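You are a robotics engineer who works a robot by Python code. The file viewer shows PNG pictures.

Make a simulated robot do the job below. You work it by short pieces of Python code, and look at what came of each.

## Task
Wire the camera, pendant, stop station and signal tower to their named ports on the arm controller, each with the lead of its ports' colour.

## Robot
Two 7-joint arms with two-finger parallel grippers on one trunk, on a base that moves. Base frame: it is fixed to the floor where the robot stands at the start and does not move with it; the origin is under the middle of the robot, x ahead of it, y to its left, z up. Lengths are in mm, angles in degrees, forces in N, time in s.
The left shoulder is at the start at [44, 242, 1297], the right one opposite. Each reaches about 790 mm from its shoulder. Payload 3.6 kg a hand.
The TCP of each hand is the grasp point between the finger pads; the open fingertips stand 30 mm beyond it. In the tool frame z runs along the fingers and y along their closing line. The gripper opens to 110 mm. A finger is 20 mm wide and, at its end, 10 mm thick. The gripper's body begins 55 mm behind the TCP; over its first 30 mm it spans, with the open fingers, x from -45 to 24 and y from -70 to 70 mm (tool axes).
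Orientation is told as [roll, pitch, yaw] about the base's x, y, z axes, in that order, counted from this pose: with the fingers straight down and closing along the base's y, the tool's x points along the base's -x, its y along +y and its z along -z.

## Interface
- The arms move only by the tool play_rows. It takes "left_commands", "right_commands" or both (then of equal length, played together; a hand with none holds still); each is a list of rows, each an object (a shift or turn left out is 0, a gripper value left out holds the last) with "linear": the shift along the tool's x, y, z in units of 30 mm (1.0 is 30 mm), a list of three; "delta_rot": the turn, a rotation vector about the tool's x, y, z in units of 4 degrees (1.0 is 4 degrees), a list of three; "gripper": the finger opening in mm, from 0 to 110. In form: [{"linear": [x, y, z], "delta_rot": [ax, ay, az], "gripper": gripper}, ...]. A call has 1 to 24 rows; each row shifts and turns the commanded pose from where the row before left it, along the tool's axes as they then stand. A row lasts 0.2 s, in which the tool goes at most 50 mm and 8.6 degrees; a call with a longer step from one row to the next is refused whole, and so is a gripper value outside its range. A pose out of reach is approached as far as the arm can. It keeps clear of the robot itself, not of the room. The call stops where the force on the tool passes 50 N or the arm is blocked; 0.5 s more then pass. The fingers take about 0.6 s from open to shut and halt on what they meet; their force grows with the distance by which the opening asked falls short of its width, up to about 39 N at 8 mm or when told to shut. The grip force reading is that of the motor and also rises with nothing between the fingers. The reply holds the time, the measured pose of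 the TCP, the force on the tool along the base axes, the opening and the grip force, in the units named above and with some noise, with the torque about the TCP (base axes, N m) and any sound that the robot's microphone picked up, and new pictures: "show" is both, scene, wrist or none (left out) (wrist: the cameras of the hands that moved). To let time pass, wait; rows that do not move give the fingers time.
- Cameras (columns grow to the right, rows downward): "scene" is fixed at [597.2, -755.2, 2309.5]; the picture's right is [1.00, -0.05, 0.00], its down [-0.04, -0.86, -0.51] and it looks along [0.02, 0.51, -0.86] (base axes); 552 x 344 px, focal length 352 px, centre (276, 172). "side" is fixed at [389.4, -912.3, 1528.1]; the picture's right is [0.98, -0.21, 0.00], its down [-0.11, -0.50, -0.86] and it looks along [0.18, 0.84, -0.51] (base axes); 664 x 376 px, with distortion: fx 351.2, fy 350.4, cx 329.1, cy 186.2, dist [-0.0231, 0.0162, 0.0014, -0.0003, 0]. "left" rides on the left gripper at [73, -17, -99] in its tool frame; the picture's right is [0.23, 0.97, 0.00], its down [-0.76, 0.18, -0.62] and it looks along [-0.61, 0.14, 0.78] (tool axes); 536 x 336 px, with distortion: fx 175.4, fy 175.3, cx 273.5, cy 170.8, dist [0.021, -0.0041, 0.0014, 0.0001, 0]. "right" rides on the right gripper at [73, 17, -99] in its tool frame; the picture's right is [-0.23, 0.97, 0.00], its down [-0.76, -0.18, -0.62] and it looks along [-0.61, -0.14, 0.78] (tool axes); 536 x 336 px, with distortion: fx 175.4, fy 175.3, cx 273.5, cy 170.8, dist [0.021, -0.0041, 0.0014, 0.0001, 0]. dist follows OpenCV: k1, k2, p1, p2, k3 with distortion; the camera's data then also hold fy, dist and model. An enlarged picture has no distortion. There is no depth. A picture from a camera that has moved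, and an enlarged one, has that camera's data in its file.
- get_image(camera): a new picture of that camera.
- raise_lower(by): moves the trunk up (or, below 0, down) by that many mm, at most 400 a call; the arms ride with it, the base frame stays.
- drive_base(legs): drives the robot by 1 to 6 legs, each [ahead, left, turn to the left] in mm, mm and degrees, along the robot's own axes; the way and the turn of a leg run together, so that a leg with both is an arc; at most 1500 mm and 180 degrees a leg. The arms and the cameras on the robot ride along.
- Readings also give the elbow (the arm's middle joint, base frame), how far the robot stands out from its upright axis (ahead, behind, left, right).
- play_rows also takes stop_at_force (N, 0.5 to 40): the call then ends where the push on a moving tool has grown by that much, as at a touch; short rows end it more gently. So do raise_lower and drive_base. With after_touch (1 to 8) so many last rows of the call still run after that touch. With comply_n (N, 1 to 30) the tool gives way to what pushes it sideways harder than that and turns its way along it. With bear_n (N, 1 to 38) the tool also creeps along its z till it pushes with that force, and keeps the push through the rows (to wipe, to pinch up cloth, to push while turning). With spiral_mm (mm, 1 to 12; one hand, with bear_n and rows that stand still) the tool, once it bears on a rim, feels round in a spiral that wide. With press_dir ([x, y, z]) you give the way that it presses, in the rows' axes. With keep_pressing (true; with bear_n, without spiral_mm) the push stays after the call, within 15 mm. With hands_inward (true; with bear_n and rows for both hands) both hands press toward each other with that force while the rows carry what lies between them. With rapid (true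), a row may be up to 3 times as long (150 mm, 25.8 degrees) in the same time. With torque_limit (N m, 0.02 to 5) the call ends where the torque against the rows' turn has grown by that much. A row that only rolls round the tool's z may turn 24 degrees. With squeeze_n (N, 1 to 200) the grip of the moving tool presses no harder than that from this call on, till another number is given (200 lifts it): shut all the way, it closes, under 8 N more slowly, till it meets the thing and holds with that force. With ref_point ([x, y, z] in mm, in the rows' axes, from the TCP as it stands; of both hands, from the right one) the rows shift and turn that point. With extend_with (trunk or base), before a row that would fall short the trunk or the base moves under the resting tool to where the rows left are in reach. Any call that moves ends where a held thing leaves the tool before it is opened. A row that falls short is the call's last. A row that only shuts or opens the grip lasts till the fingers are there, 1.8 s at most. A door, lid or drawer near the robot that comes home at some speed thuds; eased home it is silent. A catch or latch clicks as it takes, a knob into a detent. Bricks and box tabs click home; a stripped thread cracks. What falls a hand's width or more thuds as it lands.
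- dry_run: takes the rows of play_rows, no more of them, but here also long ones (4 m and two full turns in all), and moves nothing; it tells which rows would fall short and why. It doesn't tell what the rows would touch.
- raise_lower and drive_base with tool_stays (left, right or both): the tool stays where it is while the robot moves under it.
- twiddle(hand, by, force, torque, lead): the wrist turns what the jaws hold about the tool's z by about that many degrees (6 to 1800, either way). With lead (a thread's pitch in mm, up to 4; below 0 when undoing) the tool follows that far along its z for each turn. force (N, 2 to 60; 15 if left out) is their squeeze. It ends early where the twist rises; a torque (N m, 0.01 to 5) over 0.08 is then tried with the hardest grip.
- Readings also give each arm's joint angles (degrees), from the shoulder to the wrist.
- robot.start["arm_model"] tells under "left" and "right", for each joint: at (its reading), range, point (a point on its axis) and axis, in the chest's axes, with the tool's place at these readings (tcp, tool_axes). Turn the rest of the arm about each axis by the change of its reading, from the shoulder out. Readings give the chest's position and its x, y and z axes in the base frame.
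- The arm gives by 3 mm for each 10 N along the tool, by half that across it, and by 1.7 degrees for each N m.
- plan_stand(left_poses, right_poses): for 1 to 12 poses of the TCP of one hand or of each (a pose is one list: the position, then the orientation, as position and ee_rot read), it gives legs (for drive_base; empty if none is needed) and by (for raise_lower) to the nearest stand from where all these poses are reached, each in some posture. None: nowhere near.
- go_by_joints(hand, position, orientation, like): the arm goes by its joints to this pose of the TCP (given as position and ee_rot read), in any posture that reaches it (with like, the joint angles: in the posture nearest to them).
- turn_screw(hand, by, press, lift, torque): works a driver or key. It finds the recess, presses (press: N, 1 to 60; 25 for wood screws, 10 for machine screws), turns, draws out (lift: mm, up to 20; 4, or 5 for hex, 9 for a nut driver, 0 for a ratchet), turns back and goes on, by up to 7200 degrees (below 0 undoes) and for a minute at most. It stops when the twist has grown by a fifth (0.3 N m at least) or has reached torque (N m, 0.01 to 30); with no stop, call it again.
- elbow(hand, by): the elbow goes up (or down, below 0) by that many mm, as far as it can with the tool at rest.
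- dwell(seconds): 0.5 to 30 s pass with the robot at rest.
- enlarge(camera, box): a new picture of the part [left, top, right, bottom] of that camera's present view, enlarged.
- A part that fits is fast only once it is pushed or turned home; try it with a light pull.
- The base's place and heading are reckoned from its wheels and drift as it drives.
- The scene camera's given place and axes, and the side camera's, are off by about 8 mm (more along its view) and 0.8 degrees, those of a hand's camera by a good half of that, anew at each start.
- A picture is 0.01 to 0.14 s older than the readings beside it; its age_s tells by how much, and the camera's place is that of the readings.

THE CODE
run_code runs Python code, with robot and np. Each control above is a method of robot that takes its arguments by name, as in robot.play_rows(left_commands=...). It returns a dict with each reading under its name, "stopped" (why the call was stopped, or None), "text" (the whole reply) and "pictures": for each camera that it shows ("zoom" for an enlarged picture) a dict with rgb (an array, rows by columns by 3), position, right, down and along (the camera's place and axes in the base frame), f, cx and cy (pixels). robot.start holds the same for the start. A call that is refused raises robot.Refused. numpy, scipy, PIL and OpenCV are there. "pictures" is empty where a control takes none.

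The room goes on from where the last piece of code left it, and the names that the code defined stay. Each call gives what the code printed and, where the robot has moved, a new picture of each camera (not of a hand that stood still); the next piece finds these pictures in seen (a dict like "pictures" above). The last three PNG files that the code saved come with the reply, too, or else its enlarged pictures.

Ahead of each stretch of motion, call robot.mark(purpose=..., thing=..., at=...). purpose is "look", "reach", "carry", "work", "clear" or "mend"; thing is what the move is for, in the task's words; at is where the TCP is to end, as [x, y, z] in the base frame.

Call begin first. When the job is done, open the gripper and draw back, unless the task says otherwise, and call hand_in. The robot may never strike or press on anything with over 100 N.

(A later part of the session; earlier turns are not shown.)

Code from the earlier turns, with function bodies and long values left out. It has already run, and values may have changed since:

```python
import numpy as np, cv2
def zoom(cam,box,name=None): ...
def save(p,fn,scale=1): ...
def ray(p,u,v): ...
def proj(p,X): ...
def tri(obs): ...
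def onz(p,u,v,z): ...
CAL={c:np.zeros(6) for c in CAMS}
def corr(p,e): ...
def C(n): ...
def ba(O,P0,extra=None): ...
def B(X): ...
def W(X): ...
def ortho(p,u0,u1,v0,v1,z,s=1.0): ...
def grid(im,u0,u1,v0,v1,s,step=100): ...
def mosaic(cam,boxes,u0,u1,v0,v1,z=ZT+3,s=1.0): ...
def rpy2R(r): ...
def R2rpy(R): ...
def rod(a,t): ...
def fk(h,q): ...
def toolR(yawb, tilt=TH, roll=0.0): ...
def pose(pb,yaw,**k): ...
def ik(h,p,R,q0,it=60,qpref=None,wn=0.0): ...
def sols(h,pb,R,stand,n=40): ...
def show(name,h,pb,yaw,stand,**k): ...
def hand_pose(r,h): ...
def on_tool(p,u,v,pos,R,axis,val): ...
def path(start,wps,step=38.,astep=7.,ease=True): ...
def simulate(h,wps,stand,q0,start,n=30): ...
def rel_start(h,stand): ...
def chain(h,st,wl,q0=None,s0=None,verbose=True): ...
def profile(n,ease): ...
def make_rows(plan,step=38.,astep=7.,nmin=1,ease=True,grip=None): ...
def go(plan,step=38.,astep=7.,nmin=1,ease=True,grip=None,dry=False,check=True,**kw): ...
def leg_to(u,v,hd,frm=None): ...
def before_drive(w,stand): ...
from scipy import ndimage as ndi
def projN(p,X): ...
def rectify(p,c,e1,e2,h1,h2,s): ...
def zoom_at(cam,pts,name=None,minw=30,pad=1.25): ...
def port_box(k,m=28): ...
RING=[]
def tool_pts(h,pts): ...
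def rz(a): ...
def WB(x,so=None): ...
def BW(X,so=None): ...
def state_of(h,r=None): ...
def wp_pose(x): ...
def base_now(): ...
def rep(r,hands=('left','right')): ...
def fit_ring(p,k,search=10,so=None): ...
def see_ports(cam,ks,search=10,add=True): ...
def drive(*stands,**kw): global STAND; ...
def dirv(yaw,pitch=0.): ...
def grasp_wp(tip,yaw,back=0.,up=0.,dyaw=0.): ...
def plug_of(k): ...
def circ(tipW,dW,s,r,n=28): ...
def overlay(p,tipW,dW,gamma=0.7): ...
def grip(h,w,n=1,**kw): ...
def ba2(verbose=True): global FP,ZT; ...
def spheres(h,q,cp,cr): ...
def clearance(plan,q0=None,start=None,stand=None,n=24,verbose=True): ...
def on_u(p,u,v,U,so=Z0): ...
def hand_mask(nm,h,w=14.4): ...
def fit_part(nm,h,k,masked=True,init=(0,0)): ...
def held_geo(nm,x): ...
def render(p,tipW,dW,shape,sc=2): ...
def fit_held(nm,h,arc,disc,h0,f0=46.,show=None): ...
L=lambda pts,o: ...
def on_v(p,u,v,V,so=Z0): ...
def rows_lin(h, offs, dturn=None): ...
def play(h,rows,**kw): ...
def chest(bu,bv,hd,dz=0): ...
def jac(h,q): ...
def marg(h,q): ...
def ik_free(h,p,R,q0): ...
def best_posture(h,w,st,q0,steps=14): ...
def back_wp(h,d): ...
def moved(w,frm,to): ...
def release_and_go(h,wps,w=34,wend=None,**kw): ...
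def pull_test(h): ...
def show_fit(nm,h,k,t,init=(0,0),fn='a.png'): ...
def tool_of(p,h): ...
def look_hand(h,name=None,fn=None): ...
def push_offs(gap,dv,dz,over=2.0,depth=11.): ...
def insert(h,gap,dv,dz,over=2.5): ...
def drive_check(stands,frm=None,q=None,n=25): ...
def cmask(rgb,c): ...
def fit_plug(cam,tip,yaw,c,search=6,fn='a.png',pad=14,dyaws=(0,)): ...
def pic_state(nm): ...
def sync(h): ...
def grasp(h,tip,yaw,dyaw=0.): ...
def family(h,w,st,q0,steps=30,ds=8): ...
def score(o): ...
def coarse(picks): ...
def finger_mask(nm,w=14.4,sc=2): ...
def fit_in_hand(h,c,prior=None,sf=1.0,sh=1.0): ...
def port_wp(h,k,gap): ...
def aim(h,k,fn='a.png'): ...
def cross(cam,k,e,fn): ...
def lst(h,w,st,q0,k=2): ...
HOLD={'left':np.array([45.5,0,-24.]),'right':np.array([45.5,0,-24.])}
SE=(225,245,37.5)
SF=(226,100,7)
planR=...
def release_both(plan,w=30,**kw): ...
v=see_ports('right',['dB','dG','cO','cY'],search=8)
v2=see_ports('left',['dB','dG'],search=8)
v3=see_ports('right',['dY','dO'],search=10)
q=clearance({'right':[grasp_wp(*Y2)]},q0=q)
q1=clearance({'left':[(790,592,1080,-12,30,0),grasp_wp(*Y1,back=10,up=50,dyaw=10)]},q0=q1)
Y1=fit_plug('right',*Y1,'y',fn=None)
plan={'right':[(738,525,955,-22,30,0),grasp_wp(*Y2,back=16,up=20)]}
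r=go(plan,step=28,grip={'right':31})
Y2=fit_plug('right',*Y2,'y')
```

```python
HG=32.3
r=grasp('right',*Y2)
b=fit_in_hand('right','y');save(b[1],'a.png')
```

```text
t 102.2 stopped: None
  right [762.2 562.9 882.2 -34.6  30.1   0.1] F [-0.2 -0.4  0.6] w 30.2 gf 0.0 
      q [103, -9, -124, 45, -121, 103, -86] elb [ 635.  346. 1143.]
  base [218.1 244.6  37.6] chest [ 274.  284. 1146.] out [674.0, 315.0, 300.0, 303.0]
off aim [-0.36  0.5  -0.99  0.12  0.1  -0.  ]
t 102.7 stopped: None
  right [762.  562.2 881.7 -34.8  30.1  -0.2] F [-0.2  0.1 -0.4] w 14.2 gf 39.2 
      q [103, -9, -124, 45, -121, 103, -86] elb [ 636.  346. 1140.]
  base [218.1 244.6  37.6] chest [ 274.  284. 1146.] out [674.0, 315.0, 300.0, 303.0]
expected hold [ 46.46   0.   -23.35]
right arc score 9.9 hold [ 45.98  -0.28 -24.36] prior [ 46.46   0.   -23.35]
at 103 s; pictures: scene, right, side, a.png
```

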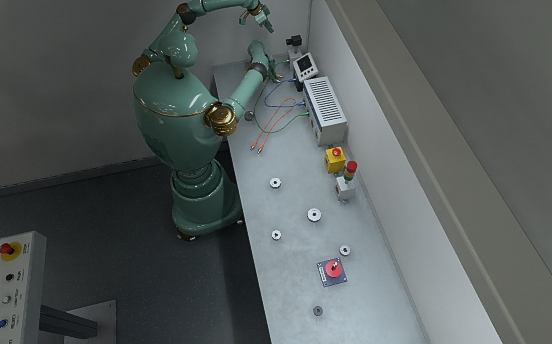

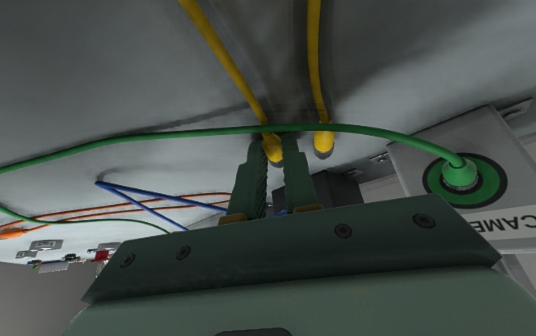

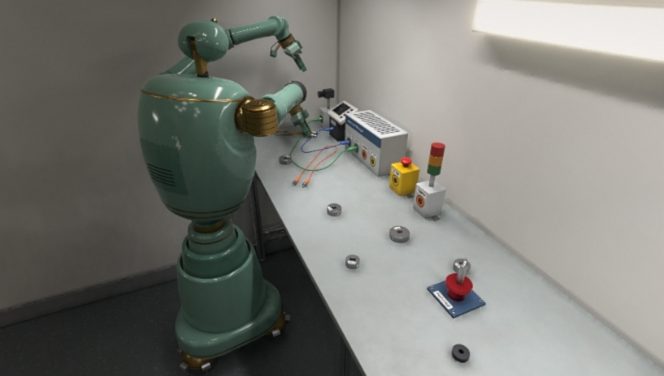

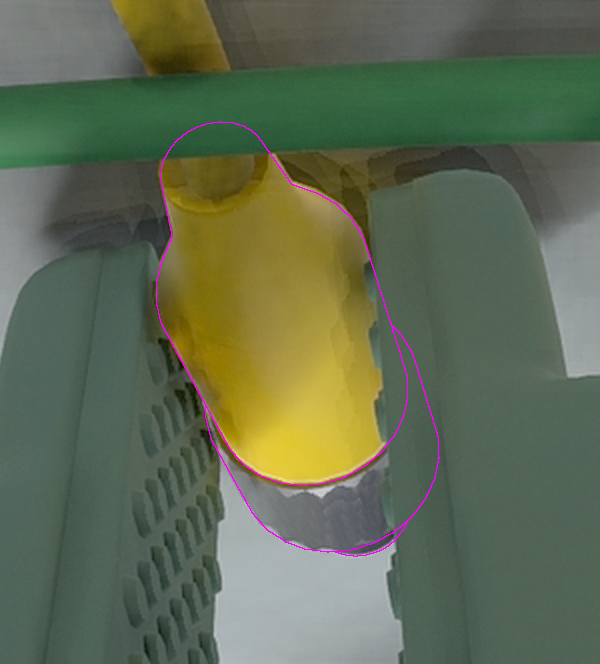

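```python
HOLD['right']=b[0]
plan={'right':[(763,545,915,-33,30,0),(758,505,947,-25,30,0),(745,425,955,-5,30,0),(742,410,955,0,30,0)],'left':[(768,590,1150,-3,30,0),(782,592,1080,-12,30,0),(772,600,975,-22,30,0)]}
q=clearance(plan)
q2=clearance({'left':[grasp_wp(*Y1)]},q0=q)
q2=clearance({'left':[grasp_wp(Y1[0],Y1[1]+40)]},q0=q)
plan={'right':[(763,545,915,-33,30,0),(758,505,947,-25,30,0),(745,435,955,-2,30,0)]}
q=clearance(plan);q=clearance({'left':[(782,592,1080,-12,30,0),(772,600,975,-22,30,0)]},q0=q)
```

```text
ok True margin {'right': 14, 'left': 22} {'arms': (-1, 0.42), 'l-wall': (26, 1.0), 'l-pend': (65, 0.67), 'l-lens': (61, 0.67), 'r-bench': (61, 0.0)} {'right': [126, 28, -125, 115, -132, 91, -83], 'left': [103, 4, -96, 54, 119, -67, 7]}
ok True margin {'left': 18} {'arms': (94, 0.12), 'l-wall': (26, 0.0), 'l-pend': (63, 1.0), 'l-cam': (63, 1.0), 'l-bench': (61, 1.0)} {'left': [91, -5, -91, 33, 121, -67, -20]}
ok True margin {'left': 18} {'arms': (39, 1.0), 'l-wall': (26, 0.0), 'l-pend': (67, 1.0), 'l-bench': (61, 1.0)} {'left': [102, -5, -114, 59, 97, -53, 55]}
ok True margin {'right': 14} {'arms': (46, 0.33), 'l-wall': (55, 0.0), 'r-bench': (61, 0.0)} {'right': [124, 24, -123, 109, -130, 92, -84]}
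ok True margin {'left': 22} {'arms': (68, 0.96), 'l-wall': (26, 1.0), 'l-pend': (65, 0.67), 'l-lens': (61, 0.67)} {'left': [103, 4, -96, 54, 119, -67, 7]}
at 103 s; pictures: none, as the robot has not moved
```

```python
def staggered(first,second,overlap=3,kw1={},kw2={}):
    (h1,w1),(h2,w2)=first,second
    a,n1=make_rows({h1:w1},**kw1);b,n2=make_rows({h2:w2},**kw2);a=a[h1+'_commands'];b=b[h2+'_commands']
    b=[{}]*(n1-overlap)+b;a=a+[{}]*(len(b)-n1)
    rows={h1+'_commands':a,h2+'_commands':b}
    d=robot.dry_run(**{k:v[:24] for k,v in rows.items()})
    if any('short' in k for k in d if k!='text'): print(d['text']);return None
    for i in range(0,len(a),24):
        r=robot.play_rows(**{k:v[i:i+24] for k,v in rows.items()})
        if r['stopped']: break
    print('rows',len(a));rep(r);return r
robot.mark(purpose='reach',thing='yellow lead, second plug',at=WB(grasp_wp(*Y1)[:3]).round().tolist())
r=staggered(('right',plan['right']),('left',[(782,592,1080,-12,30,0),(772,600,975,-22,30,0)]),overlap=3,kw1=dict(step=20),kw2=dict(step=32))
Y1=fit_plug('left',*Y1,'y',search=18,pad=30,dyaws=(-20,0,20,40))
```

```text
rows 15
t 106.0 stopped: None
  left [773.  600.3 976.  -21.9  30.3  -0.1] F [ 0.5 -0.5 -1.3] w 30.5 gf 0.1 
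      q [103, 4, -96, 55, 119, -67, 8] elb [ 397.  671. 1154.]
  right [747.4 436.  955.8  -2.1  30.    0.4] F [-0.2  1.1 -0.2] w 14.2 gf 39.0 
      q [124, 25, -123, 109, -131, 92, -83] elb [ 723.  186. 1250.]
  base [218.2 244.6  37.6] chest [ 277.  285. 1148.] out [699.0, 315.0, 306.0, 420.0]
left plug tip [837.28 596.89 857.84] yaw 14.3 shift [ 7.96  6.71 47.7 ] cover 1.00
at 106 s; pictures: scene, right, left, side, a.png
```

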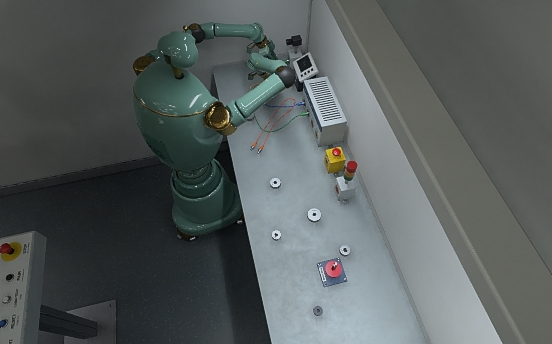

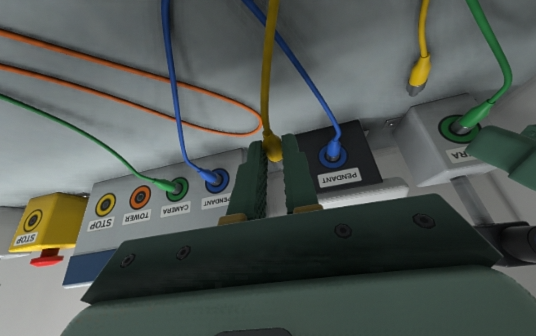

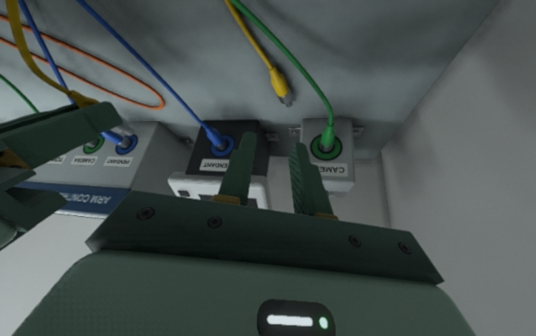

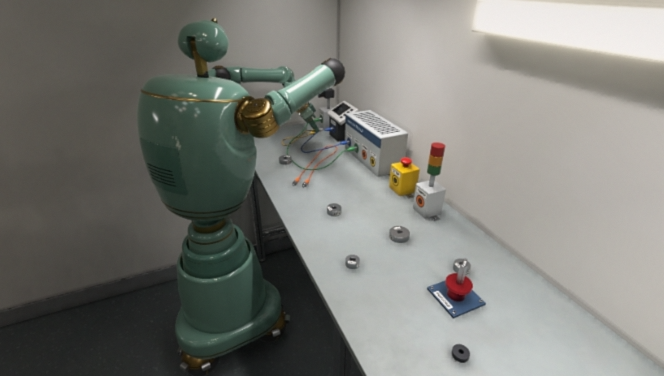

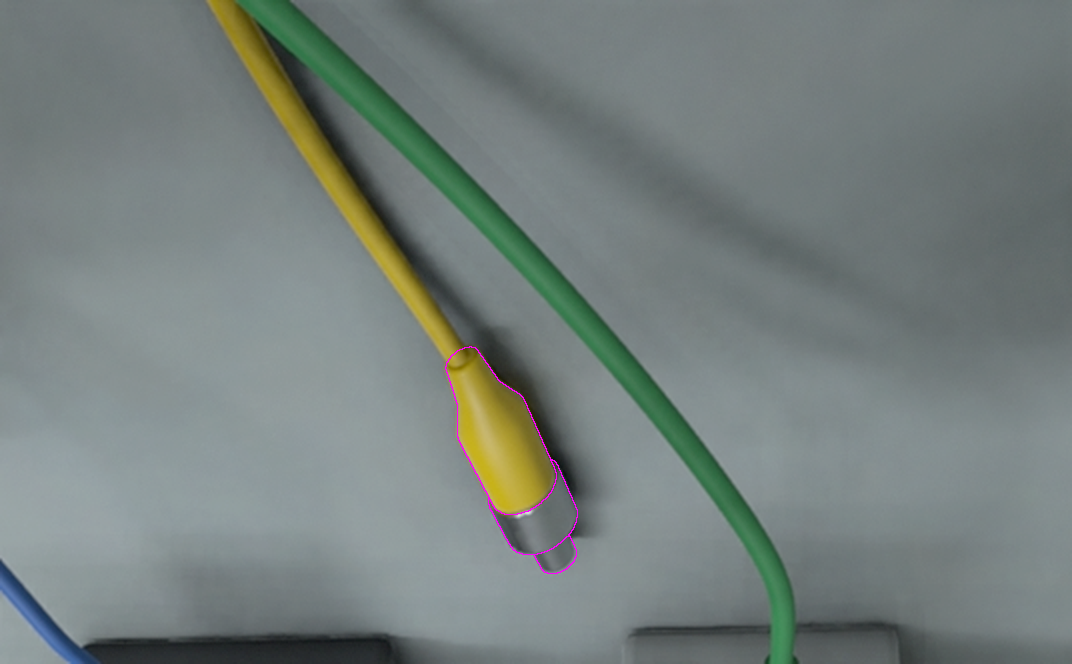

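```python
for dy in(0,-4):
    q=clearance({'left':[grasp_wp(*Y1,back=16,up=22,dyaw=dy)]});q=clearance({'left':[grasp_wp(*Y1,dyaw=dy)]},q0=q)
# green cable near the plug, from both hand cameras
pL=corr(zoom('left',[215,0,345,150]),CAL['left']);pR=corr(zoom('right',[400,0,536,150]),CAL['right'])
mL=cmask(pL['rgb'],'g');mR=cmask(pR['rgb'],'g')
for v in range(10,260,25):
    us=np.where(mL[v]>0.7)[0]
    if len(us)==0: continue
    o,d=ray(pL,us.mean()+.5,v+.5);ts=np.arange(100,260,0.5);X=o+ts[:,None]*d;uv=projN(pR,X)
    m=ndi.map_coordinates(mR,[uv[:,1]-.5,uv[:,0]-.5],order=1)
    if (m>0.6).any():
        g=BW(X[m>0.6].mean(0));w=np.array(grasp_wp(*Y1)[:3]);print(g,'from TCP: ahead, left, up',np.round([(g-w)@dirv(Y1[1]),(g-w)@dirv(Y1[1]+90),g[2]-w[2]],1))
```

```text
ok True margin {'left': 18} {'arms': (29, 1.0), 'l-wall': (23, 0.0), 'l-pend': (60, 1.0), 'l-cam': (63, 1.0)} {'left': [106, -5, -114, 57, 101, -58, 62]}
ok True margin {'left': 15} {'arms': (22, 1.0), 'l-wall': (65, 0.0), 'l-pend': (53, 1.0), 'l-cam': (55, 1.0), 'l-bench': (61, 1.0)} {'left': [101, -8, -115, 50, 100, -55, 58]}
ok True margin {'left': 19} {'arms': (37, 1.0), 'l-wall': (23, 0.0), 'l-pend': (61, 1.0), 'l-cam': (63, 1.0)} {'left': [105, -4, -113, 57, 102, -57, 56]}
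ok True margin {'left': 16} {'arms': (29, 1.0), 'l-wall': (59, 0.0), 'l-pend': (53, 1.0), 'l-cam': (55, 1.0), 'l-bench': (61, 1.0)} {'left': [100, -7, -113, 50, 100, -54, 52]}
[739.44 586.16 871.17] from TCP: ahead, left, up [-51.4  13.8 -10.8]
[747.54 593.93 872.88] from TCP: ahead, left, up [-41.7  19.3  -9.1]
[755.72 601.87 875.47] from TCP: ahead, left, up [-31.8  25.   -6.5]
[764.36 610.16 878.35] from TCP: ahead, left, up [-21.4  30.9  -3.6]
[772.92 618.5  882.22] from TCP: ahead, left, up [-11.   36.9   0.3]
[781.82 626.75 886.51] from TCP: ahead, left, up [-0.3 42.7  4.6]
[791.21 634.88 891.07] from TCP: ahead, left, up [10.8 48.2  9.1]
[801.89 642.13 895.26] from TCP: ahead, left, up [22.9 52.6 13.3]
at 106 s; pictures: 343_zoom.png, 344_zoom.png
```

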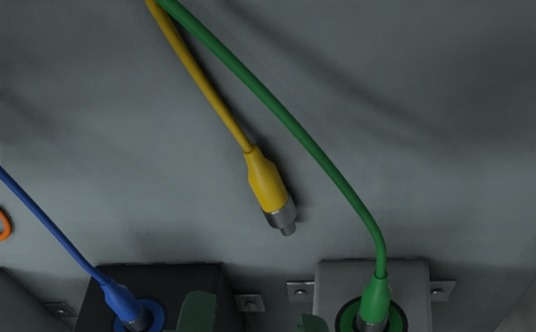

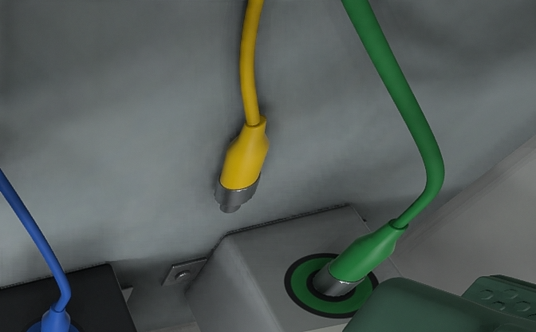

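```python
sync('left')
r=go({'left':[(782,588,945,0,30,0),grasp_wp(*Y1,back=14,up=22,dyaw=-2)]},step=22,grip={'left':27})
if r and not r['stopped']:
    Y1b=fit_plug('left',*Y1,'y',fn='b.png')
    if np.linalg.norm(Y1b[0]-Y1[0])<5:
        Y1=Y1b;r=grasp('left',*Y1,dyaw=-1)
        a=fit_in_hand('left','y');save(a[1],'a.png')
```

```text
rows 7
t 107.9 stopped: None
  left [785.6 583.9 916.1  12.2  30.    0.2] F [-0.1 -0.4 -0.1] w 26.8 gf 0.1 
      q [105, -5, -113, 56, 102, -57, 58] elb [ 421.  632. 1159.]
  base [218.1 244.6  37.6] chest [ 275.  283. 1148.] out [686.0, 315.0, 300.0, 420.0]
left plug tip [837.66 597.23 857.84] yaw 13.8 shift [ 0.46  0.53 -0.52] cover 0.99
t 109.3 stopped: None
  left [792.5 584.3 881.5  12.6  30.1   0.3] F [0.3 1.1 0. ] w 26.8 gf 0.1 
      q [100, -7, -114, 50, 99, -55, 56] elb [ 429.  619. 1130.]
  base [218.1 244.6  37.6] chest [ 275.  283. 1148.] out [691.0, 315.0, 301.0, 420.0]
off aim [-1.24 -1.01  0.45 -0.25 -0.06  0.19]
t 109.8 stopped: None
  left [793.  584.3 881.9  12.6  29.9   0.1] F [ 0.1 -0.5  0.2] w 14.3 gf 39.4 
      q [100, -7, -113, 50, 100, -55, 55] elb [ 429.  619. 1130.]
  base [218.1 244.6  37.6] chest [ 275.  283. 1148.] out [689.0, 315.0, 301.0, 420.0]
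expected hold [ 46.92   0.   -24.95]
left arc score 17.3 hold [ 46.97   0.29 -24.84] prior [ 46.92   0.   -24.95]
at 110 s; pictures: scene, left, side, b.png, a.png
```

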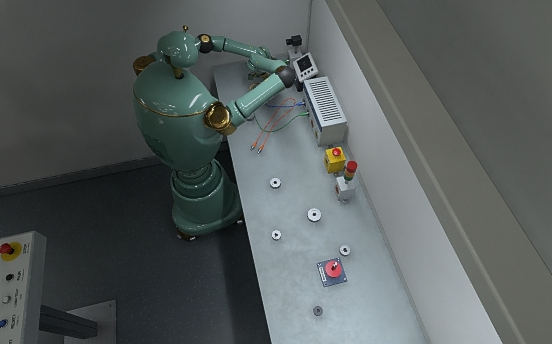

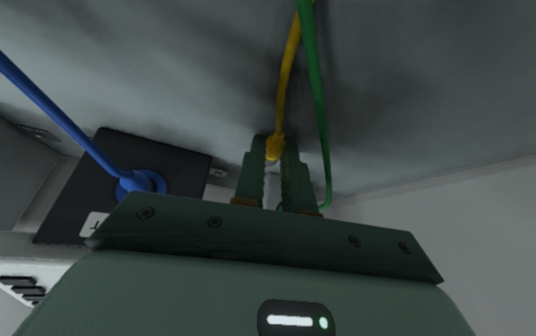

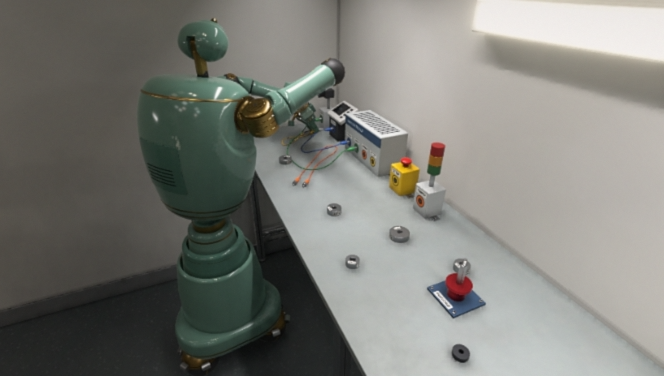

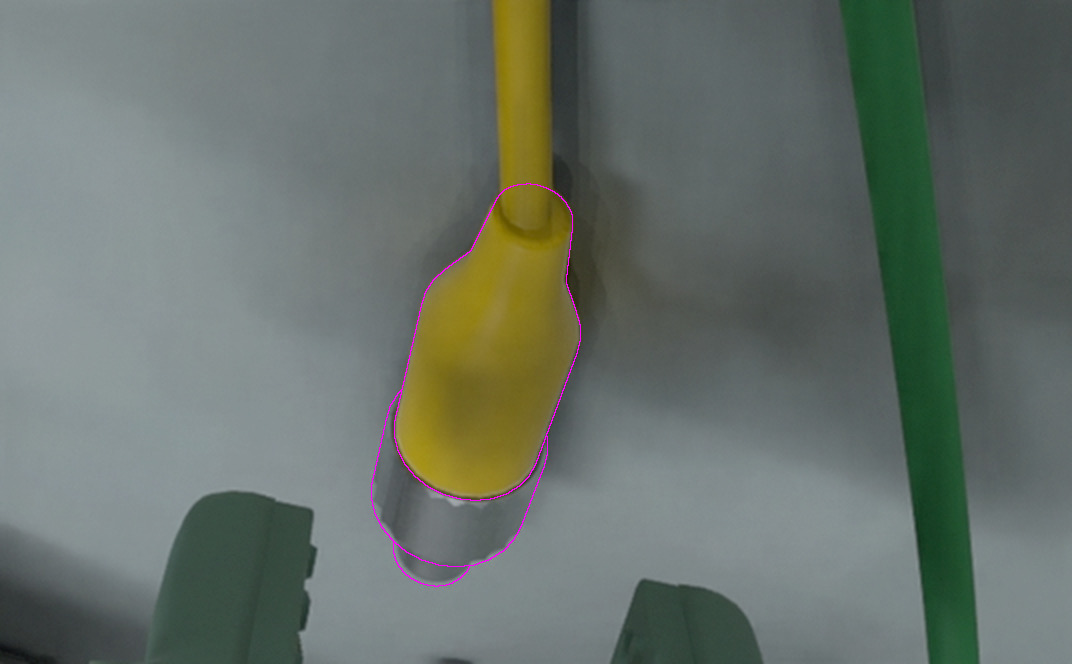

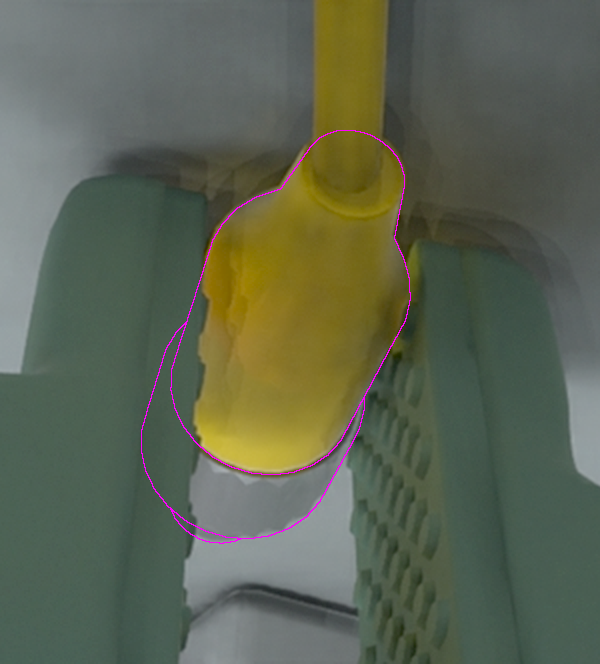

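```python
HOLD['left']=a[0]
p=zoom('scene',[228,50,318,125]);save(p,'a.png',2)
p=zoom('side',[262,105,345,175]);save(p,'b.png',2)
CAR={'left':(750,510,1085,18,30,0),'right':(768,322,1085,22,30,0)}
plan={'left':[(792,568,915,5,30,0),(790,530,950,-5,30,0),(778,490,1000,0,30,0),CAR['left']],'right':[(755,390,955,-2,30,0),(768,340,970,3,30,0),(775,305,1010,10,30,0),CAR['right']]}
q3=clearance(plan);drive_check([SF],q=q3);print({h:np.round(moved(CAR[h],base_now(),SF)) for h in CAR})
```

```text
ok True margin {'left': 15, 'right': 14} {'arms': (25, 0.0), 'l-wall': (68, 0.25), 'l-pend': (52, 0.17), 'l-cam': (57, 0.0), 'l-bench': (62, 0.0), 'r-ctl': (69, 0.67)} {'left': [127, -6, -108, 69, 118, -75, 78], 'right': [151, 54, -128, 127, -120, 88, -122]}
base u 220 232 {'l-wall': 96, 'l-ctl': 47, 'l-pend': 68, 'r-ctl': 78}
{'left': array([ 819.,   58., 1085.,  -13.,   30.,    0.]), 'right': array([ 739., -113., 1085.,   -9.,   30.,    0.])}
at 110 s; pictures: a.png, b.png
```

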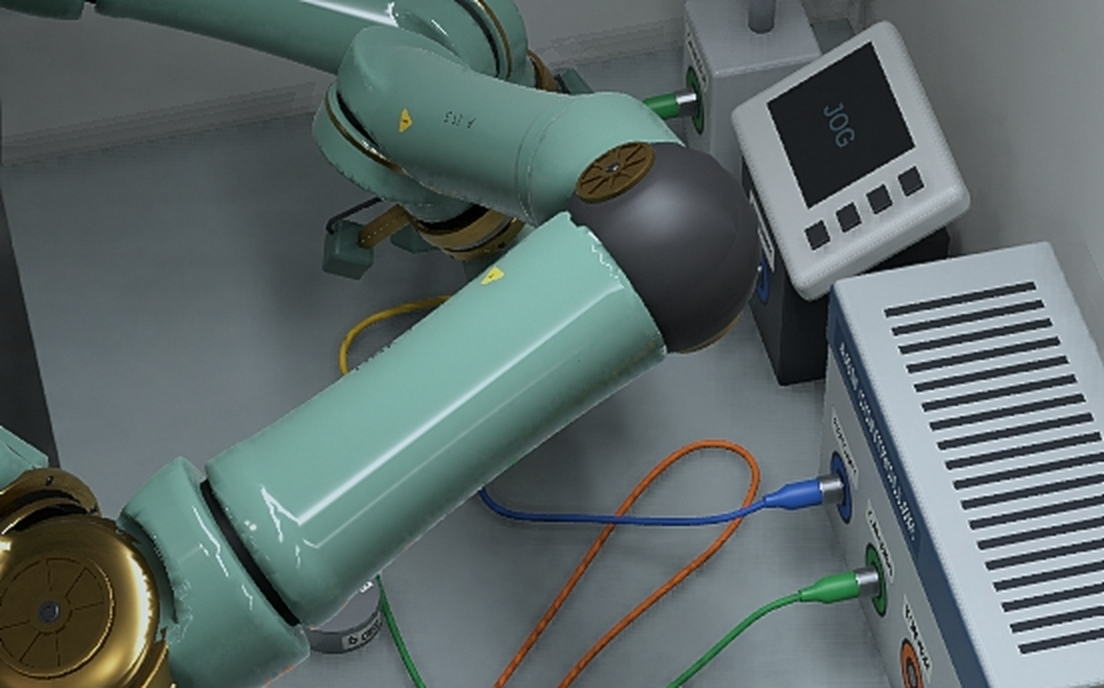

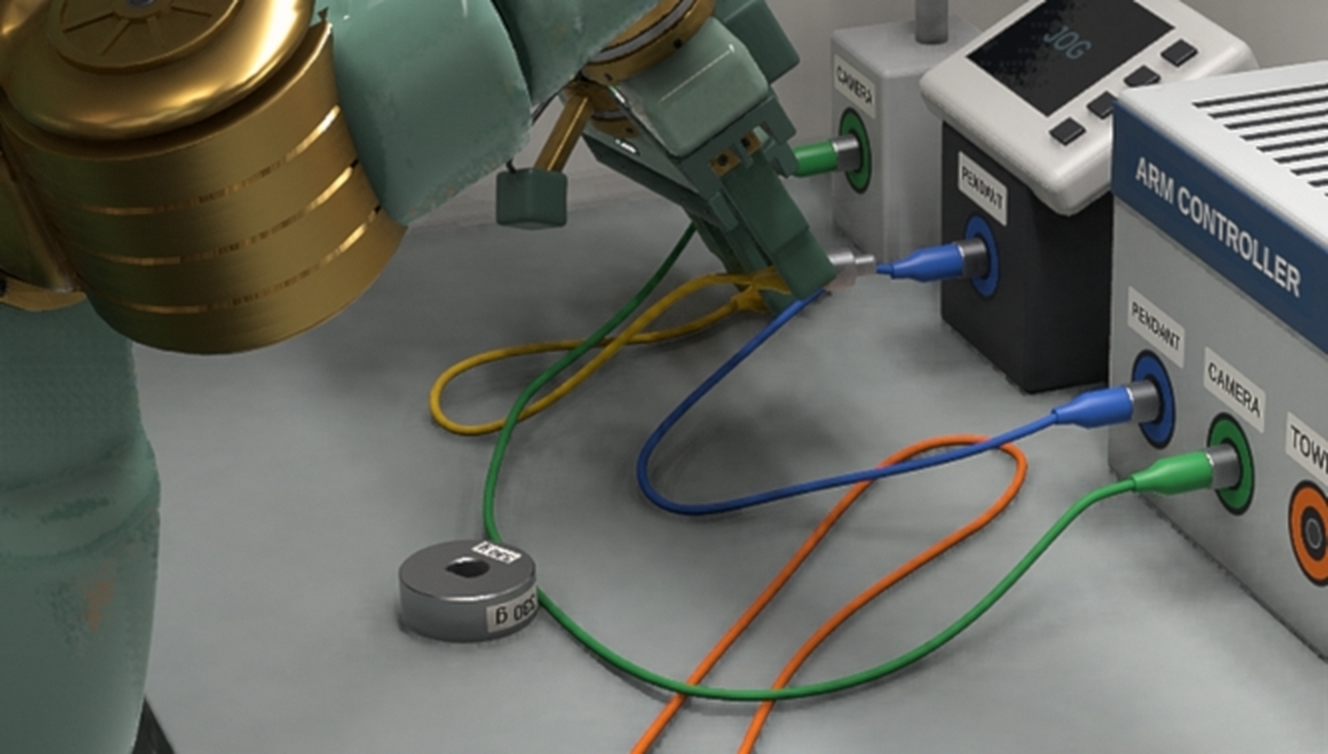

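```python
robot.mark(purpose='carry',thing='yellow lead to the stop station and the STOP port',at=WB([812,111,924]).round().tolist())
r=go(plan,step=20)
p=zoom('side',[262,75,372,190]);save(p,'b.png',2)
```

```text
rows 14
t 113.0 stopped: None
  left [ 747.7  509.5 1085.2   18.1   30.    -0.2] F [-1.6 -0.1  0.2] w 14.2 gf 38.6 
      q [127, -6, -108, 70, 118, -75, 79] elb [ 401.  613. 1276.]
  right [ 767.   320.2 1084.8   21.9   30.1   -0.3] F [0.  0.  0.3] w 14.2 gf 39.1 
      q [146, 56, -120, 127, -124, 94, -125] elb [ 702.   -3. 1274.]
  base [218.1 244.6  37.6] chest [ 275.  283. 1148.] out [608.0, 315.0, 300.0, 559.0]
at 113 s; pictures: scene, right, left, side, b.png
```

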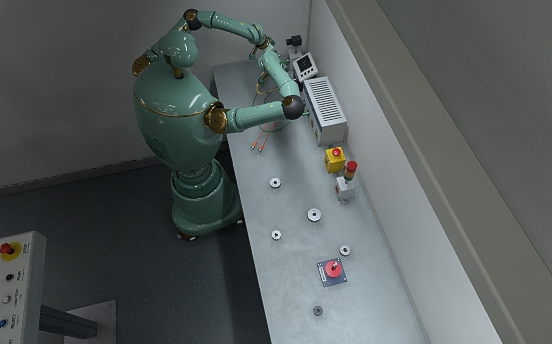

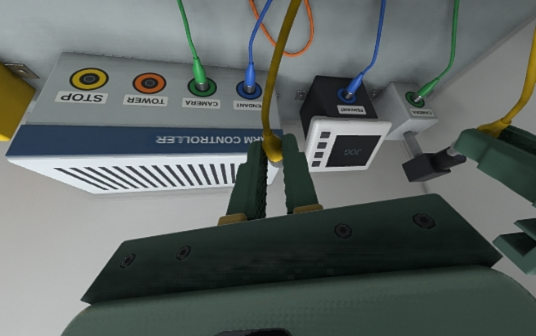

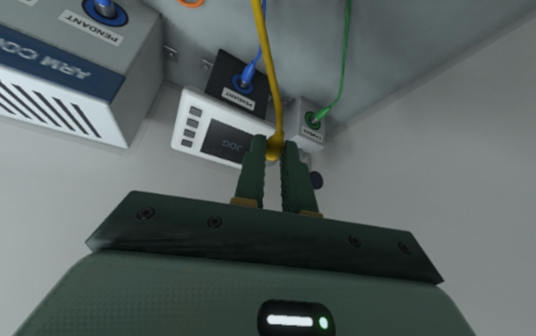

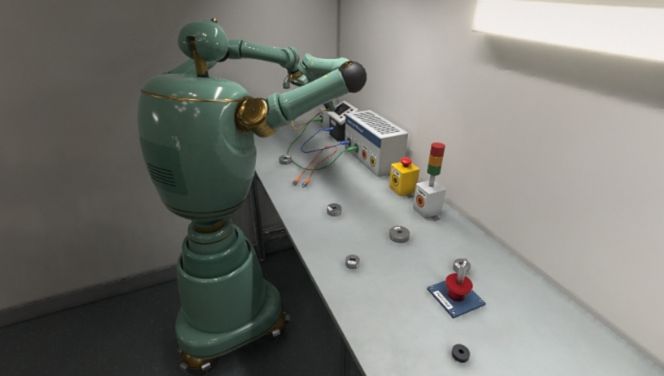

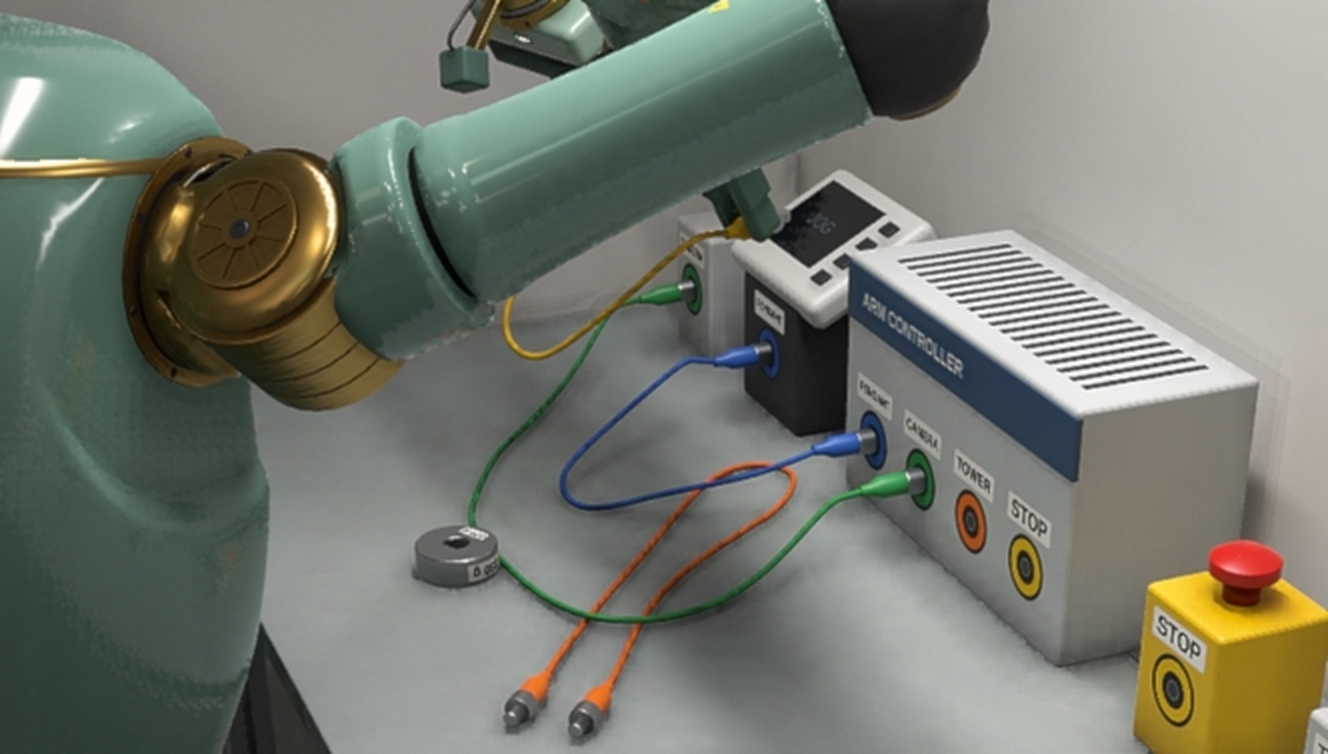

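```python
drive_check([SF])
r=drive(SF)
```

```text
base u 220 232 {'l-wall': 95, 'l-ctl': 49, 'l-pend': 70, 'r-ctl': 81}
legs [[-48.1, -138.4, -30.6]]
t 115.3 stopped: None
  left [ 818.    65.  1085.7  -12.1   30.    -0.3] F [ 0.9 -0.3 -0.4] w 14.2 gf 38.6 
      q [127, -6, -108, 70, 118, -75, 79] elb [ 569.  327. 1275.]
  right [ 739.8 -108.3 1085.    -8.    30.2   -0.3] F [-0.8 -0.3  0.4] w 14.2 gf 38.1 
      q [146, 56, -120, 127, -124, 94, -125] elb [ 523. -353. 1273.]
  base [228.9 100.5   7. ] chest [ 295.  107. 1147.] out [607.0, 303.0, 302.0, 559.0]
at 115 s; pictures: scene, right, left, side
```

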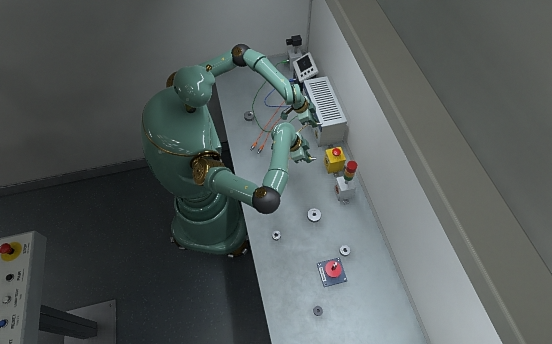

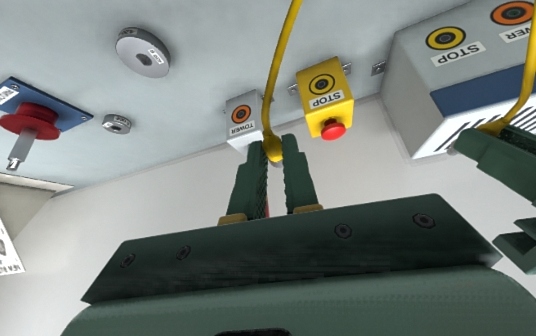

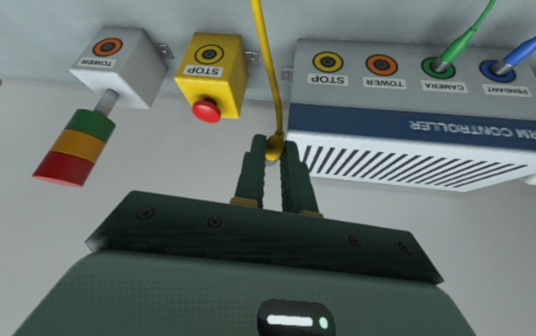

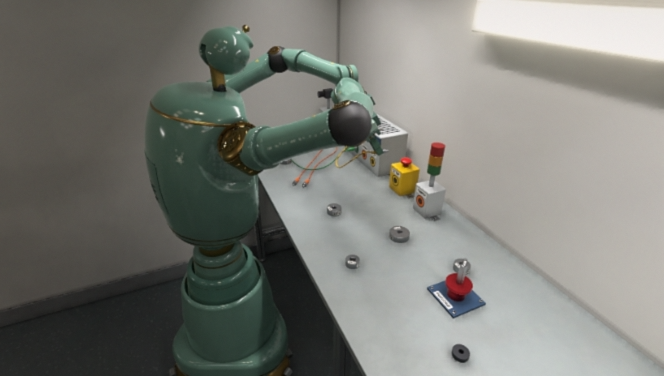

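```python
coarse({'left':dict(dO=(108,47),dY=(209,54),cY=(328,62),cO=(381,65)),'right':dict(dO=(241,114),dY=(322,84),cY=(446,38),cO=(512,13))})
v=see_ports('left',['cO','cY','dY','dO'],search=4);v2=see_ports('right',['cY','dY','dO'],search=4);save(np.concatenate([v,np.concatenate([v2,0*v2[:,:341]],1)],0),'a.png')
ba2(verbose=False)
a=fit_in_hand('left','y');b=fit_in_hand('right','y');save(np.concatenate([a[1],b[1]],1),'b.png')
sync('left');sync('right')
plan={'left':[(788,88,1050,-7,30,0),(780,107,965,0,30,0),port_wp('left','cY',10)],'right':[(750,-92,1045,-5,30,0),(772,-62,965,0,30,0),port_wp('right','dY',10)]}
q=clearance(plan)
```

```text
coarse [11.37 -4.5  -0.28] 1.8
left cO seen minus map [ 0.   -1.21 -0.44] radii [5.0, 5.75, 10.75, 18.0, 21.0]
left cY seen minus map [ 0.   -1.47 -0.36] radii [5.0, 5.75, 10.75, 18.0, 21.0]
left dY seen minus map [ 0.   -1.89 -0.08] radii [5.0, 5.75, 10.75, 18.0, 21.0]
left dO seen minus map [ 0.   -2.23 -0.01] radii [4.75, 5.75, 10.75, 18.0, 21.0]
right cY seen minus map [ 0.    0.68 -0.89] radii [5.0, 5.75, 10.75, 18.0, 21.0]
right dY seen minus map [ 0.   -0.11 -0.81] radii [5.0, 5.75, 10.75, 17.75, 21.0]
right dO seen minus map [ 0.    0.05 -0.83] radii [4.75, 5.75, 10.75, 17.75, 21.0]
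rms 0.38 table 849.7 +- 0.4 port z 900.1 fp [ 0.81  9.69 29.11]
stand 5 [10.77 -5.34 -0.23] +- [0.95 1.08 0.15]
outliers []
left arc score 25.0 hold [ 46.95   0.34 -24.88] prior [ 46.97   0.29 -24.84]
right arc score 23.6 hold [ 45.97  -0.34 -24.38] prior [ 45.98  -0.28 -24.36]
ok True margin {'left': 17, 'right': 17} {'arms': (51, 1.0), 'l-ctl': (32, 1.0), 'r-stop': (32, 1.0)} {'left': [118, -4, -123, 81, 97, -62, 103], 'right': [118, 42, -122, 112, -138, 71, -113]}
at 115 s; pictures: a.png, b.png
```

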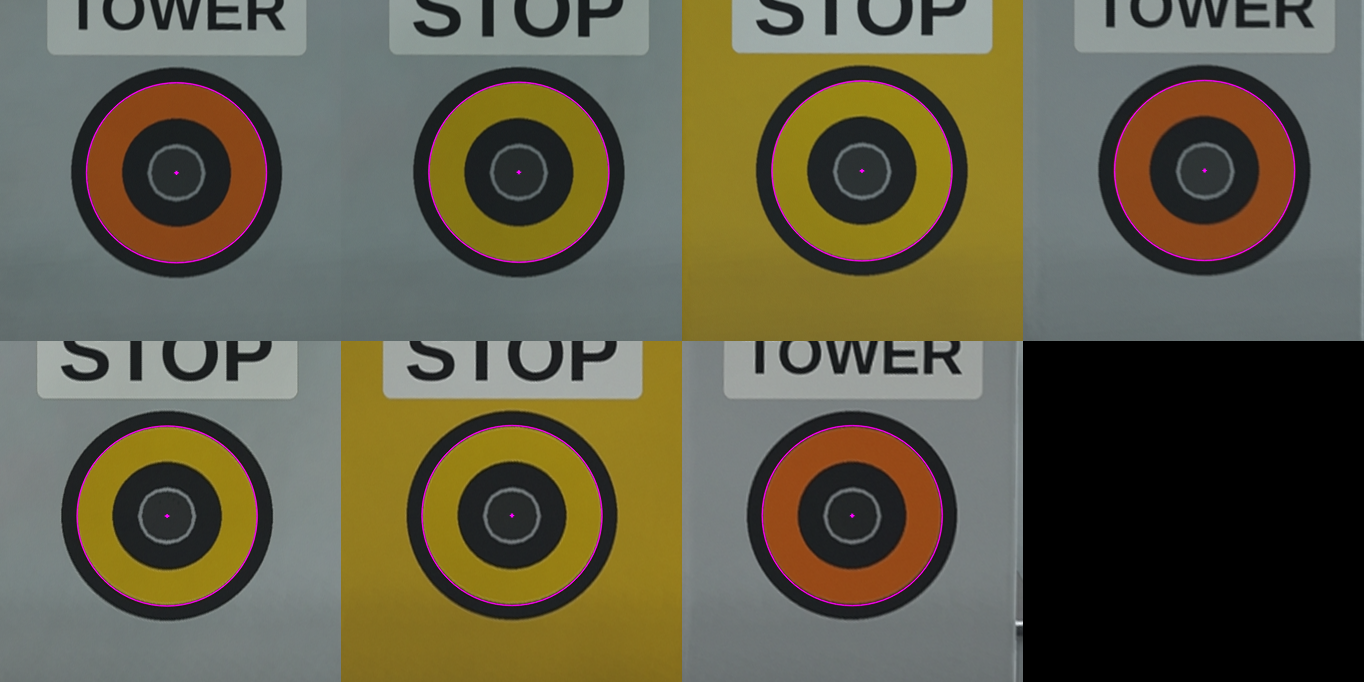

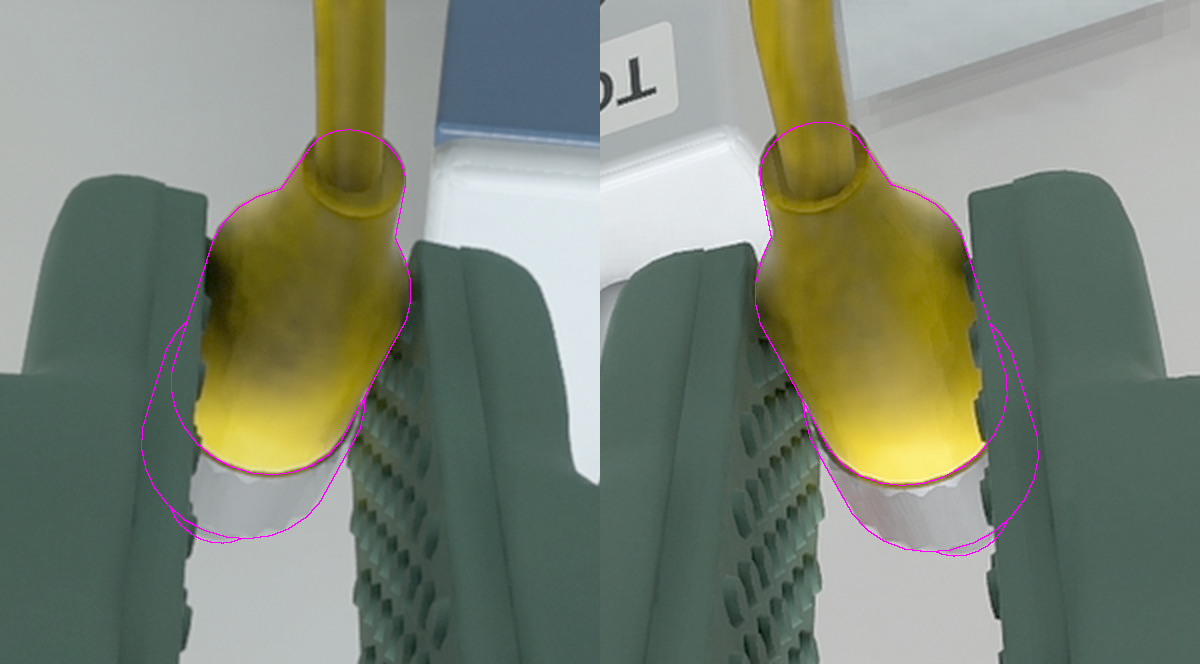

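```python
r=go(plan,step=24)
el=aim('left','cY');er=aim('right','dY','b.png')
cross('left','dY',er,'c.png')
```

```text
rows 10
t 117.7 stopped: None
  left [812.6 111.1 924.    0.2  30.1  -0.2] F [-0.3  1.1  0.8] w 14.2 gf 39.0 
      q [118, -4, -123, 81, 98, -62, 103] elb [ 590.  337. 1221.]
  right [812.3 -56.3 926.6   0.1  30.1   0. ] F [ 0.5  0.1 -0.3] w 14.2 gf 39.0 
      q [118, 43, -122, 112, -138, 72, -114] elb [ 606. -300. 1199.]
  base [229.   99.4   6.6] chest [ 298.  105. 1146.] out [605.0, 303.0, 302.0, 512.0]
cY n 48 free [-0.08  0.18  1.45] on mapped face [0.   0.18 1.42] rms 0.064
left port minus tip [ 9.76 -1.8   1.  ] state [812.1  112.4  925.42   0.19  29.96  -0.19]
dY n 54 free [-0.08 -1.35 -0.96] on mapped face [ 0.   -1.36 -1.  ] rms 0.062
right port minus tip [ 9.08  0.16 -0.76] state [813.22 -55.4  924.22   0.04  30.07  -0.03]
at 118 s; pictures: scene, right, left, side, a.png, b.png, c.png
```

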